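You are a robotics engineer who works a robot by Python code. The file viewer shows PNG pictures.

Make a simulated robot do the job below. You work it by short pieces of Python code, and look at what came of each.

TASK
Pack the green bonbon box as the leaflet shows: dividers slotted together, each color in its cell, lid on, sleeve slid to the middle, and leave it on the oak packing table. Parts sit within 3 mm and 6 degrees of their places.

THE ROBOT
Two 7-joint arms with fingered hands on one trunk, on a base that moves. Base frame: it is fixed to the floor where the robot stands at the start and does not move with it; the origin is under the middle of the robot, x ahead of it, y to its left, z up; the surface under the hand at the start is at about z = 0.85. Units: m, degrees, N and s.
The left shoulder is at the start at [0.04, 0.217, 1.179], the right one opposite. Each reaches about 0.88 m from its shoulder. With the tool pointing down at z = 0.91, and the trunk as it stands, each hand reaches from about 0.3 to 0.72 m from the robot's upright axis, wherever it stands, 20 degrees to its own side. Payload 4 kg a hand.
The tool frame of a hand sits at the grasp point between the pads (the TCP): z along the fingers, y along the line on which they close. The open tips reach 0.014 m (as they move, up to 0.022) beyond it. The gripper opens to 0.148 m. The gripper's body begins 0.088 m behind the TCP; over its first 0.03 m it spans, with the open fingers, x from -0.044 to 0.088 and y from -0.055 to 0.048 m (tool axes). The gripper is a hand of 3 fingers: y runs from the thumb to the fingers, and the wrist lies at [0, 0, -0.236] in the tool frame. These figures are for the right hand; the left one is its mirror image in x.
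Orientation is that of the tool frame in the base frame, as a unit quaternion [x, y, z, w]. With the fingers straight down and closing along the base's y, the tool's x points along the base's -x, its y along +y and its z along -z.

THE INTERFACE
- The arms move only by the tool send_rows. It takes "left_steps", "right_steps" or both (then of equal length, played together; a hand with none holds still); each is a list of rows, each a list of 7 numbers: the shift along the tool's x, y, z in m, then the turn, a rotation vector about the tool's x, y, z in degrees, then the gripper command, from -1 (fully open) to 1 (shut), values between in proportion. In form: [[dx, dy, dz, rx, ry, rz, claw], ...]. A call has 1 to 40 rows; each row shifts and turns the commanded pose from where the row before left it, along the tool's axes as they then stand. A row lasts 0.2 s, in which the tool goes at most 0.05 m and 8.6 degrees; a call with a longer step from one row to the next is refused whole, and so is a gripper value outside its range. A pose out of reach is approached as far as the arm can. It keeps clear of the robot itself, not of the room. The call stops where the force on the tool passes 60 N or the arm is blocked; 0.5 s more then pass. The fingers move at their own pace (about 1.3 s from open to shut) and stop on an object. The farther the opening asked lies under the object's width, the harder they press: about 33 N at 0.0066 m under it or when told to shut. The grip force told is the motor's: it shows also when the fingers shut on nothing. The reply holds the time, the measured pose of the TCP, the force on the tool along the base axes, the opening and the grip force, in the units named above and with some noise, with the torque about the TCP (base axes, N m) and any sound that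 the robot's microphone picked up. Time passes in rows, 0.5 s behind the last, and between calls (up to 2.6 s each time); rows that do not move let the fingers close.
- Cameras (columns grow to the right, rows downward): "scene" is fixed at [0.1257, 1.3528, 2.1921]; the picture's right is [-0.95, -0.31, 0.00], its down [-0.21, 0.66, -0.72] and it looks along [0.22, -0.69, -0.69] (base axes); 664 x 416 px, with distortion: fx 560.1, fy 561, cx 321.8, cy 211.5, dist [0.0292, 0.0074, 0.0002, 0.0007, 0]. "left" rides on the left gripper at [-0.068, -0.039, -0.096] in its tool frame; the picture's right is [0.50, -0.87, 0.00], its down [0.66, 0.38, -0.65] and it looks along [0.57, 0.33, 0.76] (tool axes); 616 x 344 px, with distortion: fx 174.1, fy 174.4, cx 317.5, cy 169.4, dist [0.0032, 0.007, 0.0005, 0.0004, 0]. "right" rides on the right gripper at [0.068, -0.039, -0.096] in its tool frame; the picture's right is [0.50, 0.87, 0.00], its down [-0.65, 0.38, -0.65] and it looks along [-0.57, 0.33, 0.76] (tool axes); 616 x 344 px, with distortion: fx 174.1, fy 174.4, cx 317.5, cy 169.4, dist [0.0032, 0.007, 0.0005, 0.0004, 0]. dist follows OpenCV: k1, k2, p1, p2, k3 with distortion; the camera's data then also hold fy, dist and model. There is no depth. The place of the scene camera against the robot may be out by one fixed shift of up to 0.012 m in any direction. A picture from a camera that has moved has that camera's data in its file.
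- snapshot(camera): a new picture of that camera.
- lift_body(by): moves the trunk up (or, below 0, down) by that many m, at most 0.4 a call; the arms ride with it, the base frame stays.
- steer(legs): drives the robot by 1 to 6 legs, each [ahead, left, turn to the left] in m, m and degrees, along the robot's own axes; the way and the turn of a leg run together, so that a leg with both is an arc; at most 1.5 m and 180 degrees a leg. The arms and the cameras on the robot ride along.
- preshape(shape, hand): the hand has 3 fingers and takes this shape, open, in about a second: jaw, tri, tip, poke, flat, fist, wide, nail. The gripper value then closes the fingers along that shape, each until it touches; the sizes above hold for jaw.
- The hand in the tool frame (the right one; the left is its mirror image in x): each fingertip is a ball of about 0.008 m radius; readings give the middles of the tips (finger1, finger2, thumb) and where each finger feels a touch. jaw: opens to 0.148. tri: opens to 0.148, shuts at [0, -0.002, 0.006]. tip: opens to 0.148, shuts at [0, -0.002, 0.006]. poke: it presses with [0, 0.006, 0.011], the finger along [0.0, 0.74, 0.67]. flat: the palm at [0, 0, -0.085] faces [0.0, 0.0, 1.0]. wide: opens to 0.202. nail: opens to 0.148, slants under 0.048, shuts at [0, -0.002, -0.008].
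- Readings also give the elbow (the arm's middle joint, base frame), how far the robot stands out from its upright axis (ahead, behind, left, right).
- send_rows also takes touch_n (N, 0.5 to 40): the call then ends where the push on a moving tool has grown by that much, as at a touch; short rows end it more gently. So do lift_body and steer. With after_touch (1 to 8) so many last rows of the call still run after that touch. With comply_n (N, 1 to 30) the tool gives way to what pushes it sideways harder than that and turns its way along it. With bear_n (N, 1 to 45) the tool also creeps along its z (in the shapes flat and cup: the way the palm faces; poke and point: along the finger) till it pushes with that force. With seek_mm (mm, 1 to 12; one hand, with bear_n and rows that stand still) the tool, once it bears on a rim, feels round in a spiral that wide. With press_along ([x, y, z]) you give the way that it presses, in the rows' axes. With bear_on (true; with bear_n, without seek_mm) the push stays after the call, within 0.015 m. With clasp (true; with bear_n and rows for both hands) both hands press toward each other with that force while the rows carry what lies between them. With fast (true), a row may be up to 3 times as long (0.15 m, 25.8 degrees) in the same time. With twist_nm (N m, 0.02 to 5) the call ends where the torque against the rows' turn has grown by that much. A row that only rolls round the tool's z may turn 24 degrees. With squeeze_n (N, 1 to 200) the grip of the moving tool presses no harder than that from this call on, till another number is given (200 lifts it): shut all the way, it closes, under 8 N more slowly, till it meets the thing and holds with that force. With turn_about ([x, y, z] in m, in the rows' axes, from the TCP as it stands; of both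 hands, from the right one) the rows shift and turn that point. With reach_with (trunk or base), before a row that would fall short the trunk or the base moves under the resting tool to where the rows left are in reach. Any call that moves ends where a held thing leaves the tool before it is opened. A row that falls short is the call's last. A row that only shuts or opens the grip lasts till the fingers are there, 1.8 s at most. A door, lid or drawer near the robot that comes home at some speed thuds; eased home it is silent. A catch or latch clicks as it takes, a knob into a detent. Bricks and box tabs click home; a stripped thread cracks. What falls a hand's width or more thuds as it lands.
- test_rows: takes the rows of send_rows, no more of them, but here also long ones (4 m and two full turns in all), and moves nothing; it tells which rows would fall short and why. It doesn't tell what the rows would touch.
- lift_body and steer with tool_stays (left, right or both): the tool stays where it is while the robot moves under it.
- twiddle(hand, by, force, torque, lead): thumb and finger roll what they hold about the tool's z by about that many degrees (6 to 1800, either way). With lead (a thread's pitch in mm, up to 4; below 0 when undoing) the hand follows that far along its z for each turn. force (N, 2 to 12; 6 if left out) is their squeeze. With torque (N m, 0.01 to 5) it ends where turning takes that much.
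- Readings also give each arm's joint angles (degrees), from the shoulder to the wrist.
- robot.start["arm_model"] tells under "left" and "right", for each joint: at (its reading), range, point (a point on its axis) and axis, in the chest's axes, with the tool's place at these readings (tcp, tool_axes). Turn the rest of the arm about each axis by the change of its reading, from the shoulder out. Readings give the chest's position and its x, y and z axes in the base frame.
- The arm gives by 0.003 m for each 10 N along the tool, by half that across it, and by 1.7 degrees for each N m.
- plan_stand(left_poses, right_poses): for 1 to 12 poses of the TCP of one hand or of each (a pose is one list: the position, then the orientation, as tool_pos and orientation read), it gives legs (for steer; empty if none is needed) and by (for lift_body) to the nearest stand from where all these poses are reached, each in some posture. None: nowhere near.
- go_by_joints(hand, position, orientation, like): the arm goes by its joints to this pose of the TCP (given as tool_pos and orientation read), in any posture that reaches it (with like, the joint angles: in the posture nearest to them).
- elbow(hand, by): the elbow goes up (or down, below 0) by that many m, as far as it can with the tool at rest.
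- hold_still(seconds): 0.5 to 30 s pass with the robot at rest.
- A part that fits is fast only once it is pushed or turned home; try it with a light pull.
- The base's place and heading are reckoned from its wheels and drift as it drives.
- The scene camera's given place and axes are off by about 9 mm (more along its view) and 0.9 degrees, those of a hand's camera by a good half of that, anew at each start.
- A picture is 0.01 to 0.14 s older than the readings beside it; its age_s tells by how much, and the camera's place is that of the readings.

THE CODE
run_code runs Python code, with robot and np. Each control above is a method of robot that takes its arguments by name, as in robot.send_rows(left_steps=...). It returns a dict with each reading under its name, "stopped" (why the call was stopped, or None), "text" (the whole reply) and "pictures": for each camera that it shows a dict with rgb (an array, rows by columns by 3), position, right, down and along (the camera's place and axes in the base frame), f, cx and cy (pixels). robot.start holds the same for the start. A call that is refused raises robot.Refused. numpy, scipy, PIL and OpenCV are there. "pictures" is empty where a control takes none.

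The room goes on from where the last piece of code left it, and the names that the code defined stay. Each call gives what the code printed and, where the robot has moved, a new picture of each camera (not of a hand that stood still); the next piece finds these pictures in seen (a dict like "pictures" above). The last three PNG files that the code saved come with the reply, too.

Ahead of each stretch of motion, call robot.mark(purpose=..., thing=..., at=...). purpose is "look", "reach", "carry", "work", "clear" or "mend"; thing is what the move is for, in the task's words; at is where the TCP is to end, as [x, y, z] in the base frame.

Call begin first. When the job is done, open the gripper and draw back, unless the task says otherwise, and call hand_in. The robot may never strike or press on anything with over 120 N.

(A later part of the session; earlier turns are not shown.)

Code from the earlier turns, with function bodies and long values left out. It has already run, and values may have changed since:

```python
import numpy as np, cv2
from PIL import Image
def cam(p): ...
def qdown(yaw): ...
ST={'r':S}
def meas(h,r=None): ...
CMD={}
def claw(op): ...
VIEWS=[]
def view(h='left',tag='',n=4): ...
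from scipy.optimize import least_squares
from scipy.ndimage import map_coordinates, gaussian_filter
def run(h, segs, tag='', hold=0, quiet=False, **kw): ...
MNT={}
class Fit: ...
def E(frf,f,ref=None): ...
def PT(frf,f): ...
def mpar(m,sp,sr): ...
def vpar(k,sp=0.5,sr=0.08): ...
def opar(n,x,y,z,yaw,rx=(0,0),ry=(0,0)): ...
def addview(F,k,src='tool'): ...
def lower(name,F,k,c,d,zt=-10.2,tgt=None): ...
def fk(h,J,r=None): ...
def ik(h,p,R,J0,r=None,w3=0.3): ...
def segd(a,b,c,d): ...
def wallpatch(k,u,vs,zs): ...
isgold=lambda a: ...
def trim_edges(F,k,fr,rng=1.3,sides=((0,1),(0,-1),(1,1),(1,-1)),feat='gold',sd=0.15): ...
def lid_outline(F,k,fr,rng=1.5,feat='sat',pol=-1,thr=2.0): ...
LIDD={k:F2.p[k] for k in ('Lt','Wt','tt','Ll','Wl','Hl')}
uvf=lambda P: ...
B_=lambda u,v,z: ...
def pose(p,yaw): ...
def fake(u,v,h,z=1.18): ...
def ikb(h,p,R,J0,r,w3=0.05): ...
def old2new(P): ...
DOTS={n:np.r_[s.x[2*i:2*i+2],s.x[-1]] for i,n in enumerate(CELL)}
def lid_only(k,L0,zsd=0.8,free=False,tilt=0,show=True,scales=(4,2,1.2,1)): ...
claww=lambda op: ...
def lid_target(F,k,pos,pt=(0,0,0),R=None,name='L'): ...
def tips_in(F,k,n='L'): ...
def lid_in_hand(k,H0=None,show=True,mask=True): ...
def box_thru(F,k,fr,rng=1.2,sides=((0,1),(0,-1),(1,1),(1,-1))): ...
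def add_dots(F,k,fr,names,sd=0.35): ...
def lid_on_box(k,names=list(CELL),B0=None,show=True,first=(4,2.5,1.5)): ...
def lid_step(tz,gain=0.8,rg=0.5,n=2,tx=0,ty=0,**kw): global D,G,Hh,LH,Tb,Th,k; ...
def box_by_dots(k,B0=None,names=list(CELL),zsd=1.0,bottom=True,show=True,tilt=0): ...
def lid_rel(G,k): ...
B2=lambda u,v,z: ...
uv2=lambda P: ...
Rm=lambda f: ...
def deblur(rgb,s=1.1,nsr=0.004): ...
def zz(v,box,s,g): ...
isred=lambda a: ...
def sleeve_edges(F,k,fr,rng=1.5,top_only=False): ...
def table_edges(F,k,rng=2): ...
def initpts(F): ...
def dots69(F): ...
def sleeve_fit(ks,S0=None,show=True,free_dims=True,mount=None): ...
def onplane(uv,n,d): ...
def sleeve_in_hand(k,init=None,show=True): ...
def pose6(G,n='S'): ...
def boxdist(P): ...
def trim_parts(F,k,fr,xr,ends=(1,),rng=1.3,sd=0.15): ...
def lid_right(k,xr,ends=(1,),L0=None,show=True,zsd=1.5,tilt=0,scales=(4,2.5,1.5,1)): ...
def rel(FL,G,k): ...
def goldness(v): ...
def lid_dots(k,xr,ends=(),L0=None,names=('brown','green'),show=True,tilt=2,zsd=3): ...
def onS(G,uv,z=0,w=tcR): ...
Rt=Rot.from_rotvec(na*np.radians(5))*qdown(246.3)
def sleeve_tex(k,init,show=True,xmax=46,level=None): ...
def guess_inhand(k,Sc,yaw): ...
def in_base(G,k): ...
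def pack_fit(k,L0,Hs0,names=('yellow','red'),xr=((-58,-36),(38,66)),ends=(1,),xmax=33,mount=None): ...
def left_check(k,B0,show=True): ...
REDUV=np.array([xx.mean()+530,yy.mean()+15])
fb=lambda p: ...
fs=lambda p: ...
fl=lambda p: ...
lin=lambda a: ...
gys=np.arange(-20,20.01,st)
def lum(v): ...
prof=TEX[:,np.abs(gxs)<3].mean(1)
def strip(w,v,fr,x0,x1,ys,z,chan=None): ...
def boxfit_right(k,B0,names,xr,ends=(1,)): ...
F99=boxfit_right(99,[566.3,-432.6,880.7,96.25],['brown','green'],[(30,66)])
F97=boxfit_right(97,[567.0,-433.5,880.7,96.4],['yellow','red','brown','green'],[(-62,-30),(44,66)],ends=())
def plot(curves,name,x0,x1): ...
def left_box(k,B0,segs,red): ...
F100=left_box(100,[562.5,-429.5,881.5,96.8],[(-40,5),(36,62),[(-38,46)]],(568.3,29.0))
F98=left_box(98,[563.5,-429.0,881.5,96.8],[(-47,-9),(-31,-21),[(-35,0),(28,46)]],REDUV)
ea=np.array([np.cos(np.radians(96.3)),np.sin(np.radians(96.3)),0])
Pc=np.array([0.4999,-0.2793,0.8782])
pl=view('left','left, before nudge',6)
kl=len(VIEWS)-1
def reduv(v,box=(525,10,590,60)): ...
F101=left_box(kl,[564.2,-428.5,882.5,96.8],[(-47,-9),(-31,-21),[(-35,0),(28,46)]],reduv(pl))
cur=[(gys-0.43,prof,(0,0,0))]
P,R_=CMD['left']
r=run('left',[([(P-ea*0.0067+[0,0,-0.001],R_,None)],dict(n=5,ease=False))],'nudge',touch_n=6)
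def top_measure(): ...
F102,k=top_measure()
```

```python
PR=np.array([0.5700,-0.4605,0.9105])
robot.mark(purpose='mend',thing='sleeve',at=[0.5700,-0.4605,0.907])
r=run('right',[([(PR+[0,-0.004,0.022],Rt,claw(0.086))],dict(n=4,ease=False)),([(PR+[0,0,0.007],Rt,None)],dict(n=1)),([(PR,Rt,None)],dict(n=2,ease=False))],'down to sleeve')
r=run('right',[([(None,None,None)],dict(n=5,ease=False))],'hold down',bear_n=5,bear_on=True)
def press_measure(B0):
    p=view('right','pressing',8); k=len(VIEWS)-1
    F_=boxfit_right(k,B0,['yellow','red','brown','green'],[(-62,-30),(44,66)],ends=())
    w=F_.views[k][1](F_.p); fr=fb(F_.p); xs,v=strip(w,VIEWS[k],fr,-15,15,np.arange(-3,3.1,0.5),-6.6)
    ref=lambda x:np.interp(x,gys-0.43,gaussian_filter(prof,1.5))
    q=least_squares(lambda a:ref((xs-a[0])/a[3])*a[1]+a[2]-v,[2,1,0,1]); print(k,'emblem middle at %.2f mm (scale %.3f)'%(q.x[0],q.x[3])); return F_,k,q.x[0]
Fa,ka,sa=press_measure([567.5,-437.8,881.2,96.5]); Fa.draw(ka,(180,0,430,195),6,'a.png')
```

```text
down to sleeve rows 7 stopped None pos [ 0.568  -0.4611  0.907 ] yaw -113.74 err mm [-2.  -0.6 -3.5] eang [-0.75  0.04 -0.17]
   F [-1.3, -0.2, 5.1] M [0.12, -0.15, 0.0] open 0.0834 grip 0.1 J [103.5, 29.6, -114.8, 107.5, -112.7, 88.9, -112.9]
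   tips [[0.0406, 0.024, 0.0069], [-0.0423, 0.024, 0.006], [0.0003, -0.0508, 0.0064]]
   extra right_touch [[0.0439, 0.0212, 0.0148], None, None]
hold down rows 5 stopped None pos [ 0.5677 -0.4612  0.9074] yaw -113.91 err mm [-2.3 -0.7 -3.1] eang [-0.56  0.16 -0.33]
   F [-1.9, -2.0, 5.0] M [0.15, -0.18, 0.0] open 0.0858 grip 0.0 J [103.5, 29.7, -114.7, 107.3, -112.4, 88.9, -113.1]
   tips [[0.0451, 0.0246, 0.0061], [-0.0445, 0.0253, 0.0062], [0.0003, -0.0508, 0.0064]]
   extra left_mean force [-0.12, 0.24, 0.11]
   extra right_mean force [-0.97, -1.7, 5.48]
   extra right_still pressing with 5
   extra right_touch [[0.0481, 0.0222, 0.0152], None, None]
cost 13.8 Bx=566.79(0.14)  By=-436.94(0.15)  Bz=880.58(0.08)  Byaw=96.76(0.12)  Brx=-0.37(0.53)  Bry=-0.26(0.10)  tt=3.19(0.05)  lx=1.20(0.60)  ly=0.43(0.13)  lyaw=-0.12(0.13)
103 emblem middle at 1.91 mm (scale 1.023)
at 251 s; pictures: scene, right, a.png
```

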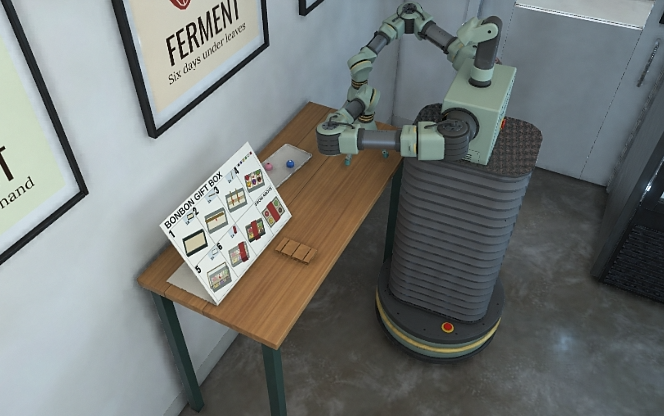

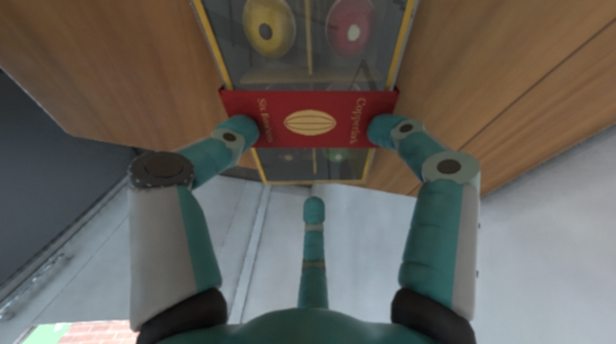

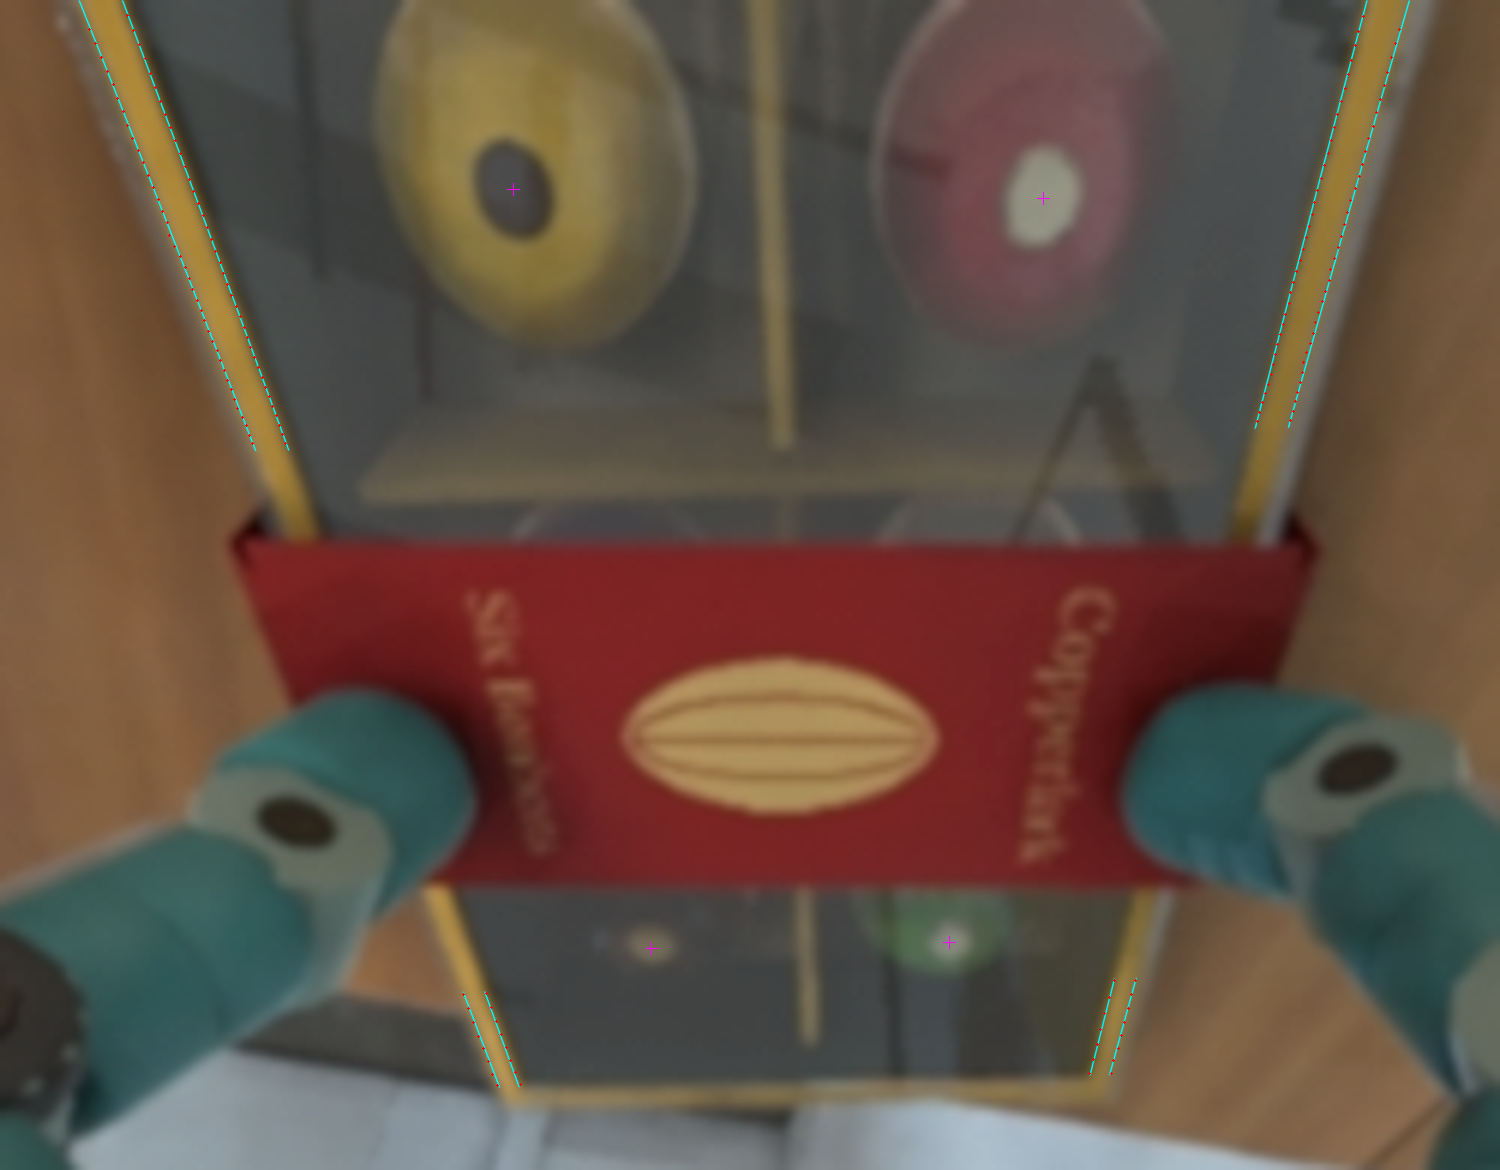

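```python
P,R_=CMD['left']
robot.mark(purpose='mend',thing='bonbon box in the sleeve',at=[float(x) for x in P-ea*0.0023])
r=run('left',[([(P-ea*0.0023,R_,None)],dict(n=3,ease=False))],'nudge 2',touch_n=6)
Fa,ka,sa=press_measure([567.0,-439.0,880.6,96.7]); Fa.draw(ka,(180,0,430,195),6,'a.png')
```

```text
nudge 2 rows 3 stopped None pos [ 0.501  -0.2842  0.8796] yaw 36.00 err mm [0.6 0.1 2.4] eang [-0.22 -0.07 -0.26]
   F [0.2, 1.5, -0.7] M [-0.01, -0.01, 0.03] open 0.1545 grip 0.1 J [83.4, 16.7, -93.4, 115.5, -133.5, 107.4, 16.6]
   tips [[-0.0746, 0.0443, 0.0035], [0.0745, 0.0435, 0.0043], [-0.0006, -0.0874, 0.0031]]
   extra left_touch [None, None, [0.0045, -0.0941, 0.0001]]
   extra right_still pressing with 5
   extra right_touch [[0.0499, 0.0218, 0.0148], None, None]
cost 16.6 Bx=567.14(0.16)  By=-439.41(0.14)  Bz=880.21(0.09)  Byaw=96.90(0.12)  Brx=-0.84(0.75)  Bry=-0.33(0.10)  tt=3.17(0.06)  lx=1.20(0.60)  ly=0.29(0.15)  lyaw=-0.23(0.13)
104 emblem middle at -0.26 mm (scale 1.026)
at 252 s; pictures: scene, left, a.png
```

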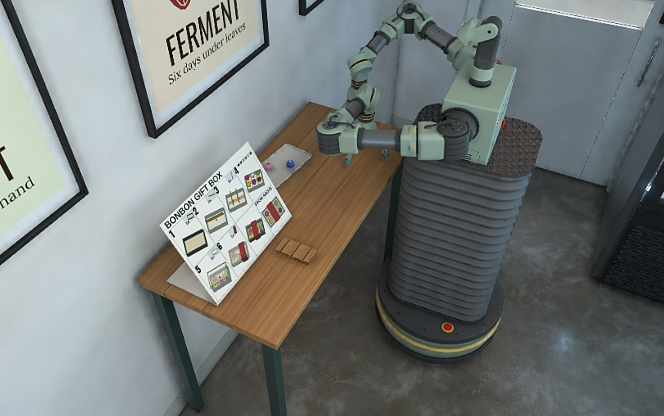

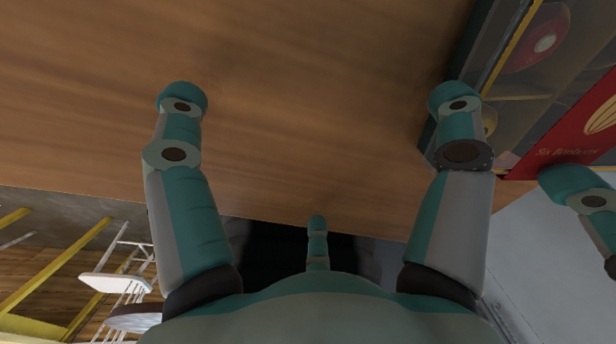

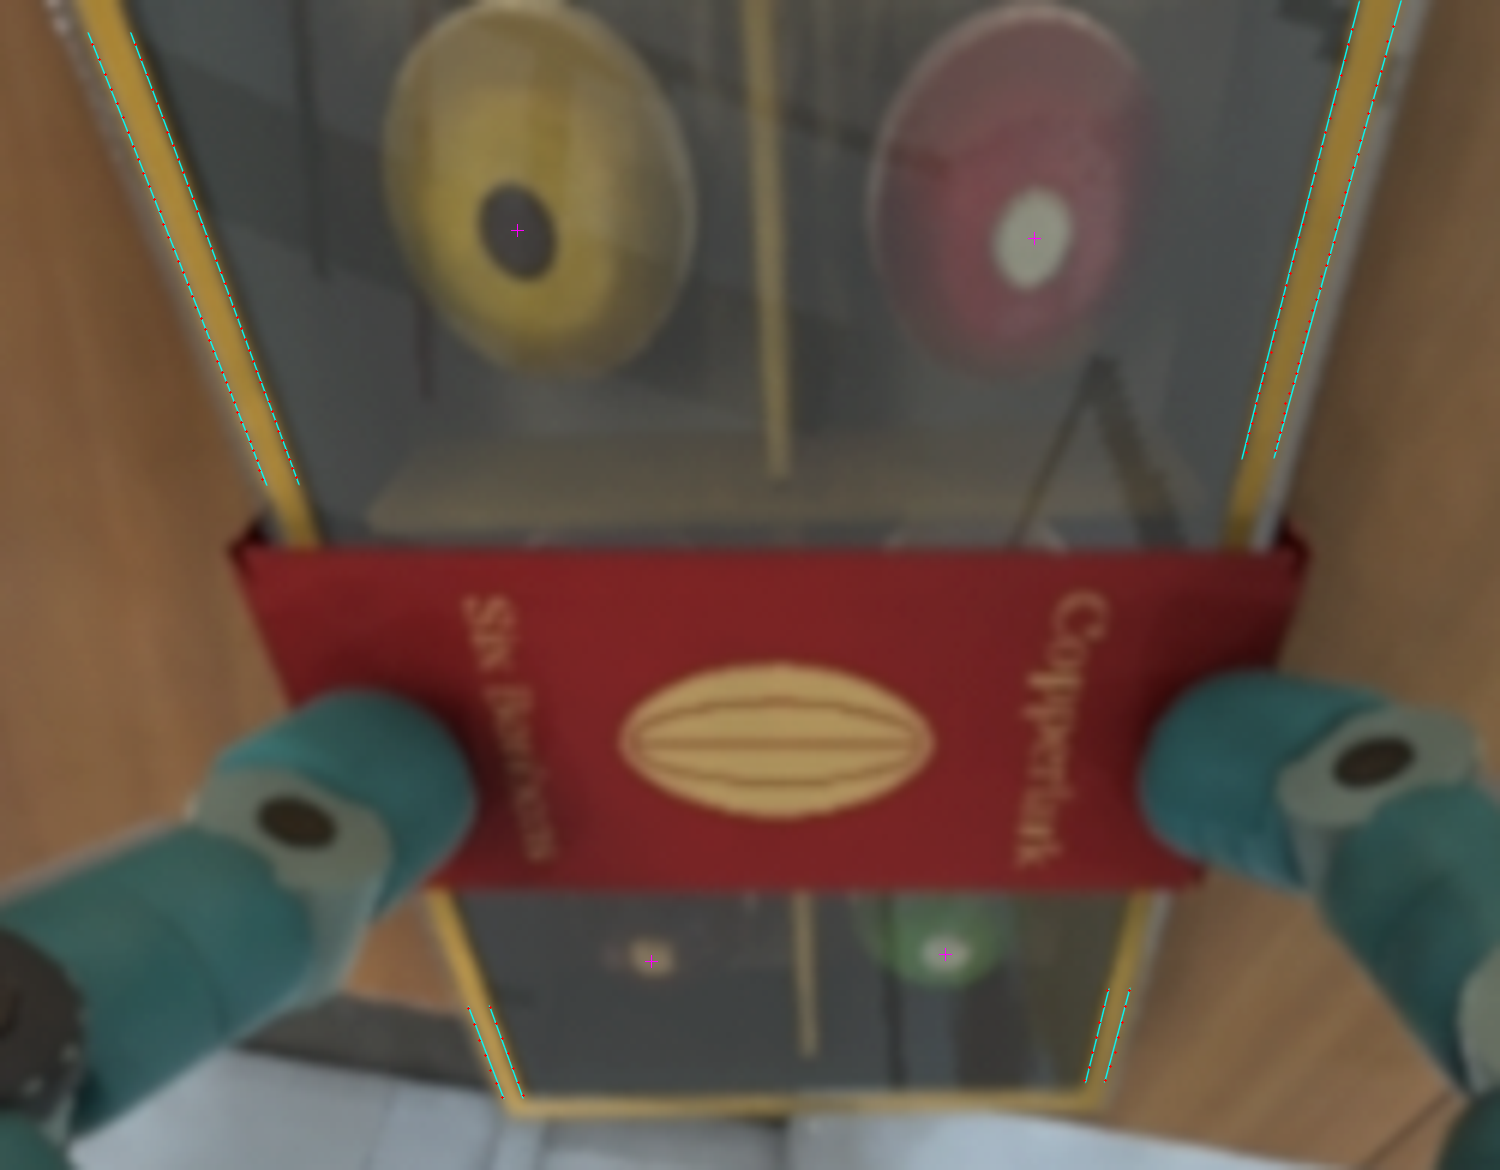

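```python
P,R_=CMD['left']; endL=np.array([0.485,-0.15,0.99])
robot.mark(purpose='clear',thing='bonbon box',at=[float(x) for x in endL])
r=run('left',[([(P+ea*0.008,R_,None)],dict(n=1)),([(P+ea*0.028+[0,0,0.012],R_,None)],dict(n=1)),([(endL,R_,-1.0)],dict(n=5))],'left clear')
P,R_=meas('right'); CMD['right']=(P,R_); endR=np.array([0.573,-0.505,1.02])
robot.mark(purpose='clear',thing='sleeve',at=[float(x) for x in endR])
r=run('right',[([(P+[0,0,0.002],R_,None)],dict(n=1)),([(P+[0,0,0.006],R_,None)],dict(n=1)),([(P+[0,0,0.018],R_,None)],dict(n=1)),([(endR,qdown(246.3),-1.0)],dict(n=5))],'right clear')
p=view('right','final',8); k=len(VIEWS)-1; print(k)
Image.fromarray(p['rgb']).resize((1540,860),Image.BICUBIC).save('r.png')
FF=boxfit_right(k,[566.8,-439.0,880.5,96.6],['brown','green'],[(30,66)])
w=FF.views[k][1](FF.p); fr=fb(FF.p); print('camera in box',(fr[1].T@(cam(w)[0]-fr[0])*1000).round(1))
xs,v=strip(w,VIEWS[k],fr,-30,30,np.arange(-3,3.1,0.5),-6.6); xs2,v2=strip(w,VIEWS[k],fr,-30,30,np.r_[np.arange(-13,-5,0.5),np.arange(5,13,0.5)],-6.6,0)
plot([(gys-0.43,prof,(0,0,0)),(xs,v,(255,0,0)),(xs2,v2,(255,150,150))],'p.png',-30,30); FF.draw(k,(230,0,400,115),9,'a.png')
```

```text
left clear rows 7 stopped None pos [ 0.4873 -0.1519  0.9884] yaw 35.89 err mm [ 2.3 -1.9 -1.6] eang [-0.11 -0.03 -0.36]
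   F [0.1, -0.1, 0.0] M [0.02, 0.01, -0.03] open 0.2004 grip 0.1 J [96.5, 39.1, -86.2, 132.2, -119.6, 113.6, 7.5]
   tips [[-0.094, 0.0537, -0.0112], [0.0955, 0.0552, -0.0121], [0.0001, -0.1097, -0.0146]]
   extra right_still pressing with 5
   extra right_touch [[0.046, 0.0217, 0.0145], None, None]
right clear rows 8 stopped None pos [ 0.571  -0.5079  1.0188] yaw -113.83 err mm [-2.  -2.9 -1.2] eang [-0.22  0.54 -0.13]
   F [0.1, -0.6, 0.9] M [-0.01, -0.02, 0.03] open 0.1469 grip 0.1 J [115.7, 38.9, -112.0, 104.6, -101.3, 97.0, -130.9]
   tips [[0.07, 0.0405, 0.0061], [-0.0707, 0.0415, 0.006], [0.0, -0.0815, 0.0057]]
105
cost 4.5 Bx=567.97(0.35)  By=-438.28(0.18)  Bz=880.09(0.40)  Byaw=96.90(0.36)  Brx=0.04(0.30)  Bry=-0.00(0.29)  tt=3.97(0.11)  lx=0.71(0.19)  ly=0.53(0.36)  lyaw=0.06(0.37)
camera in box [  -9.4   -2.  -233.3]
at 257 s; pictures: scene, right, left, r.png, p.png, a.png
```

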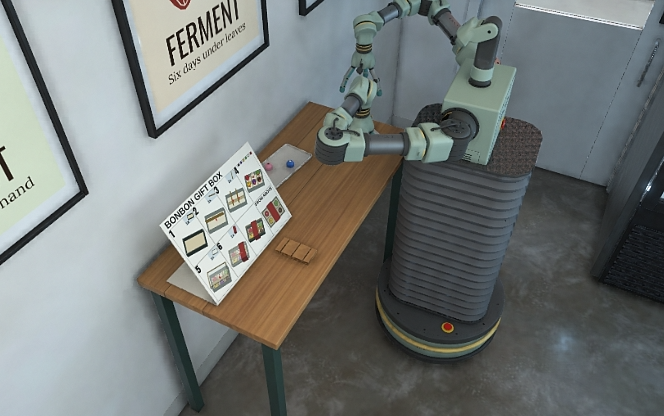

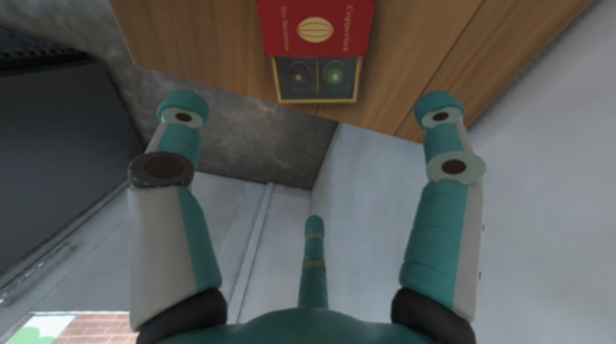

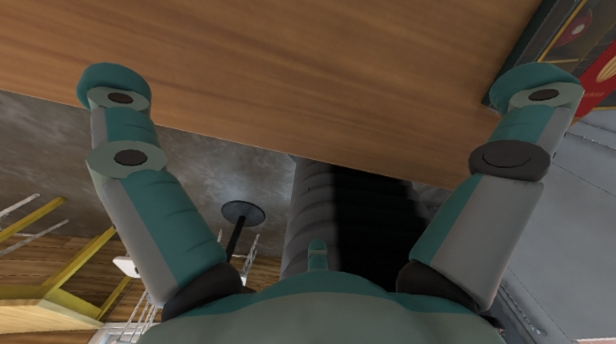

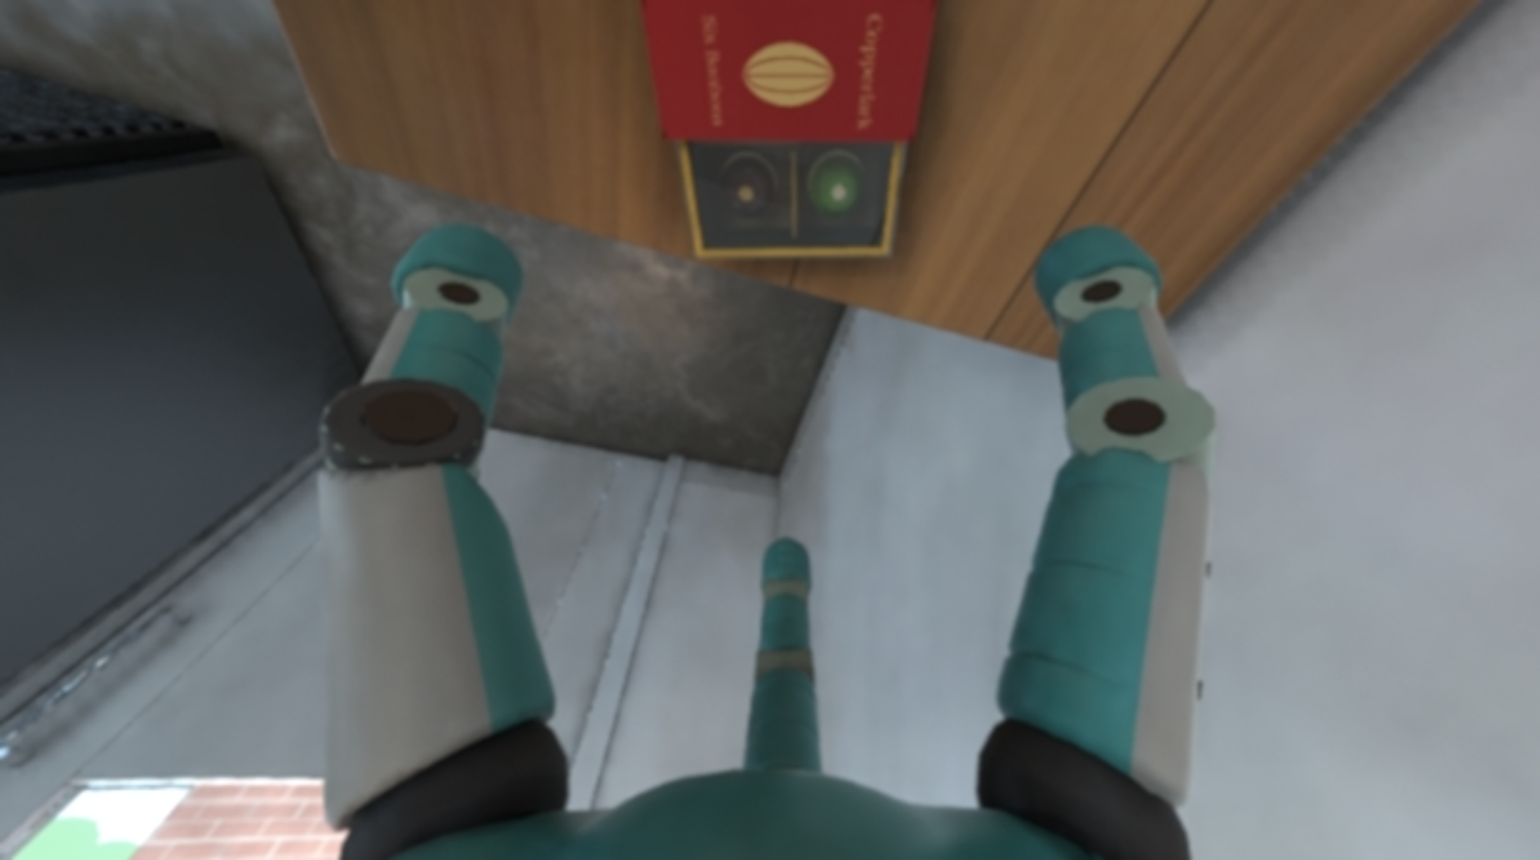

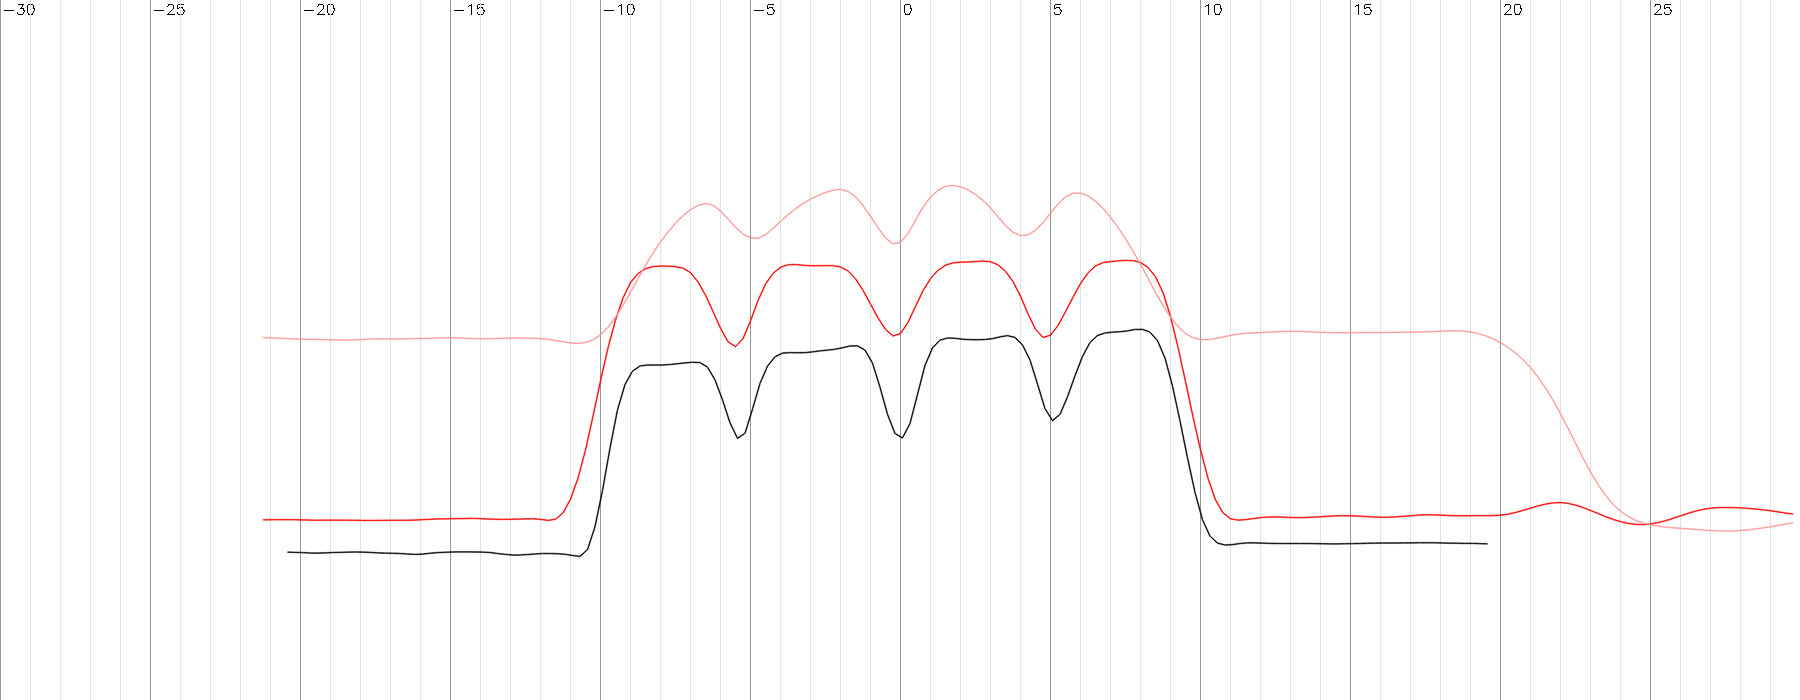

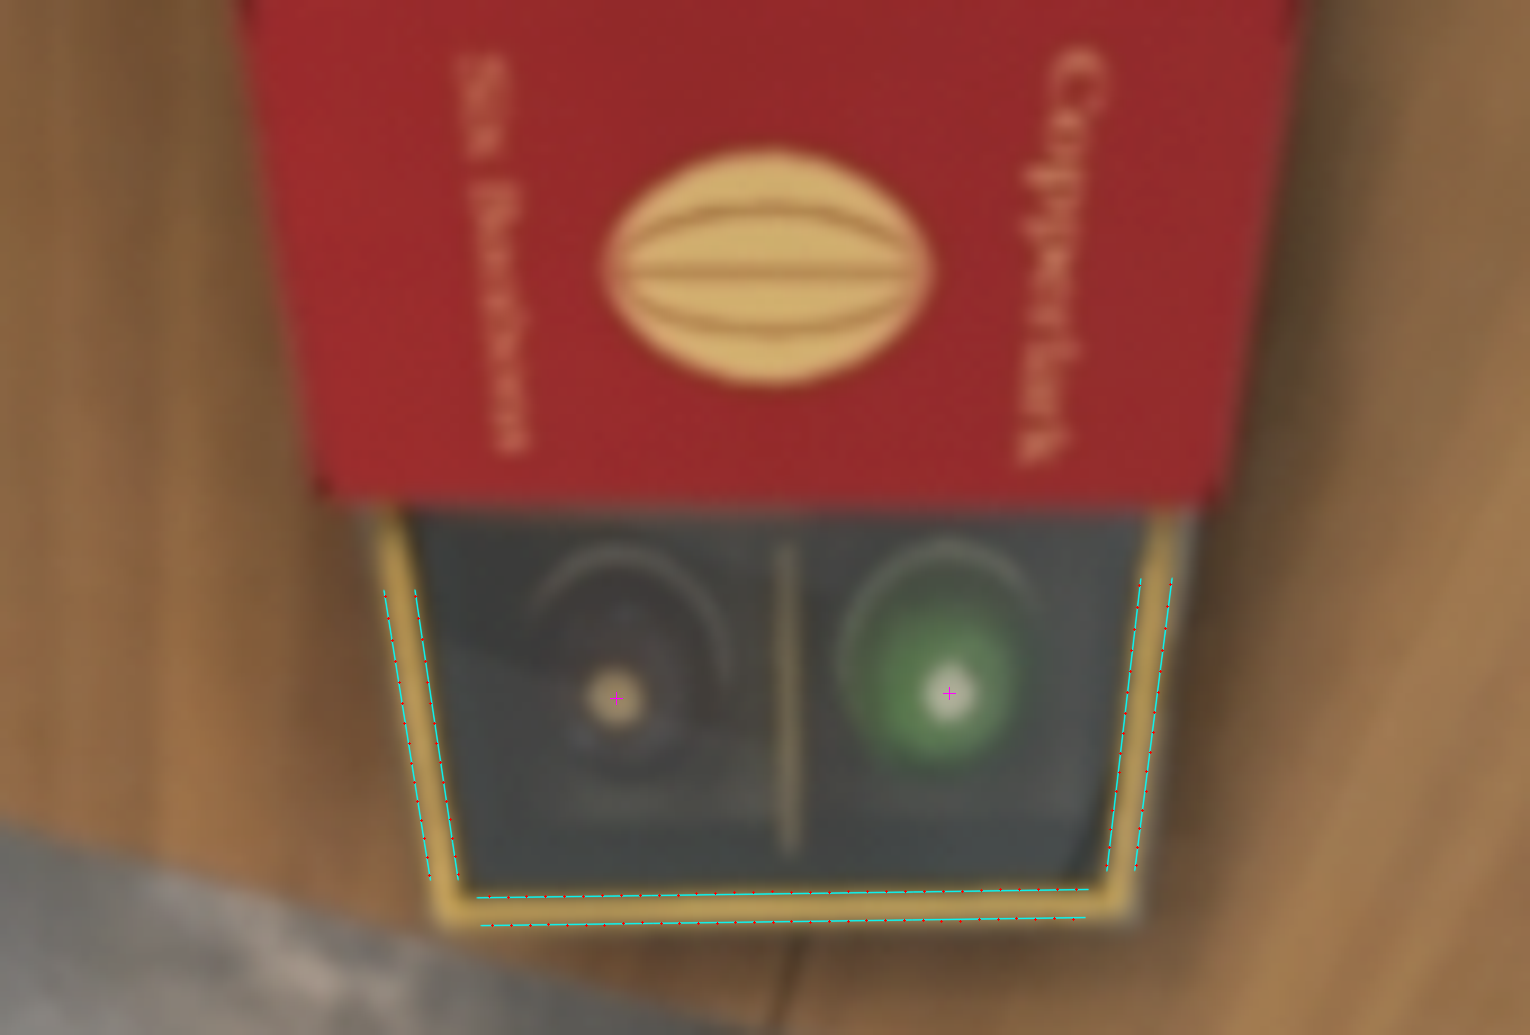

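Request:
hand_in()

```text
Handed in.
```

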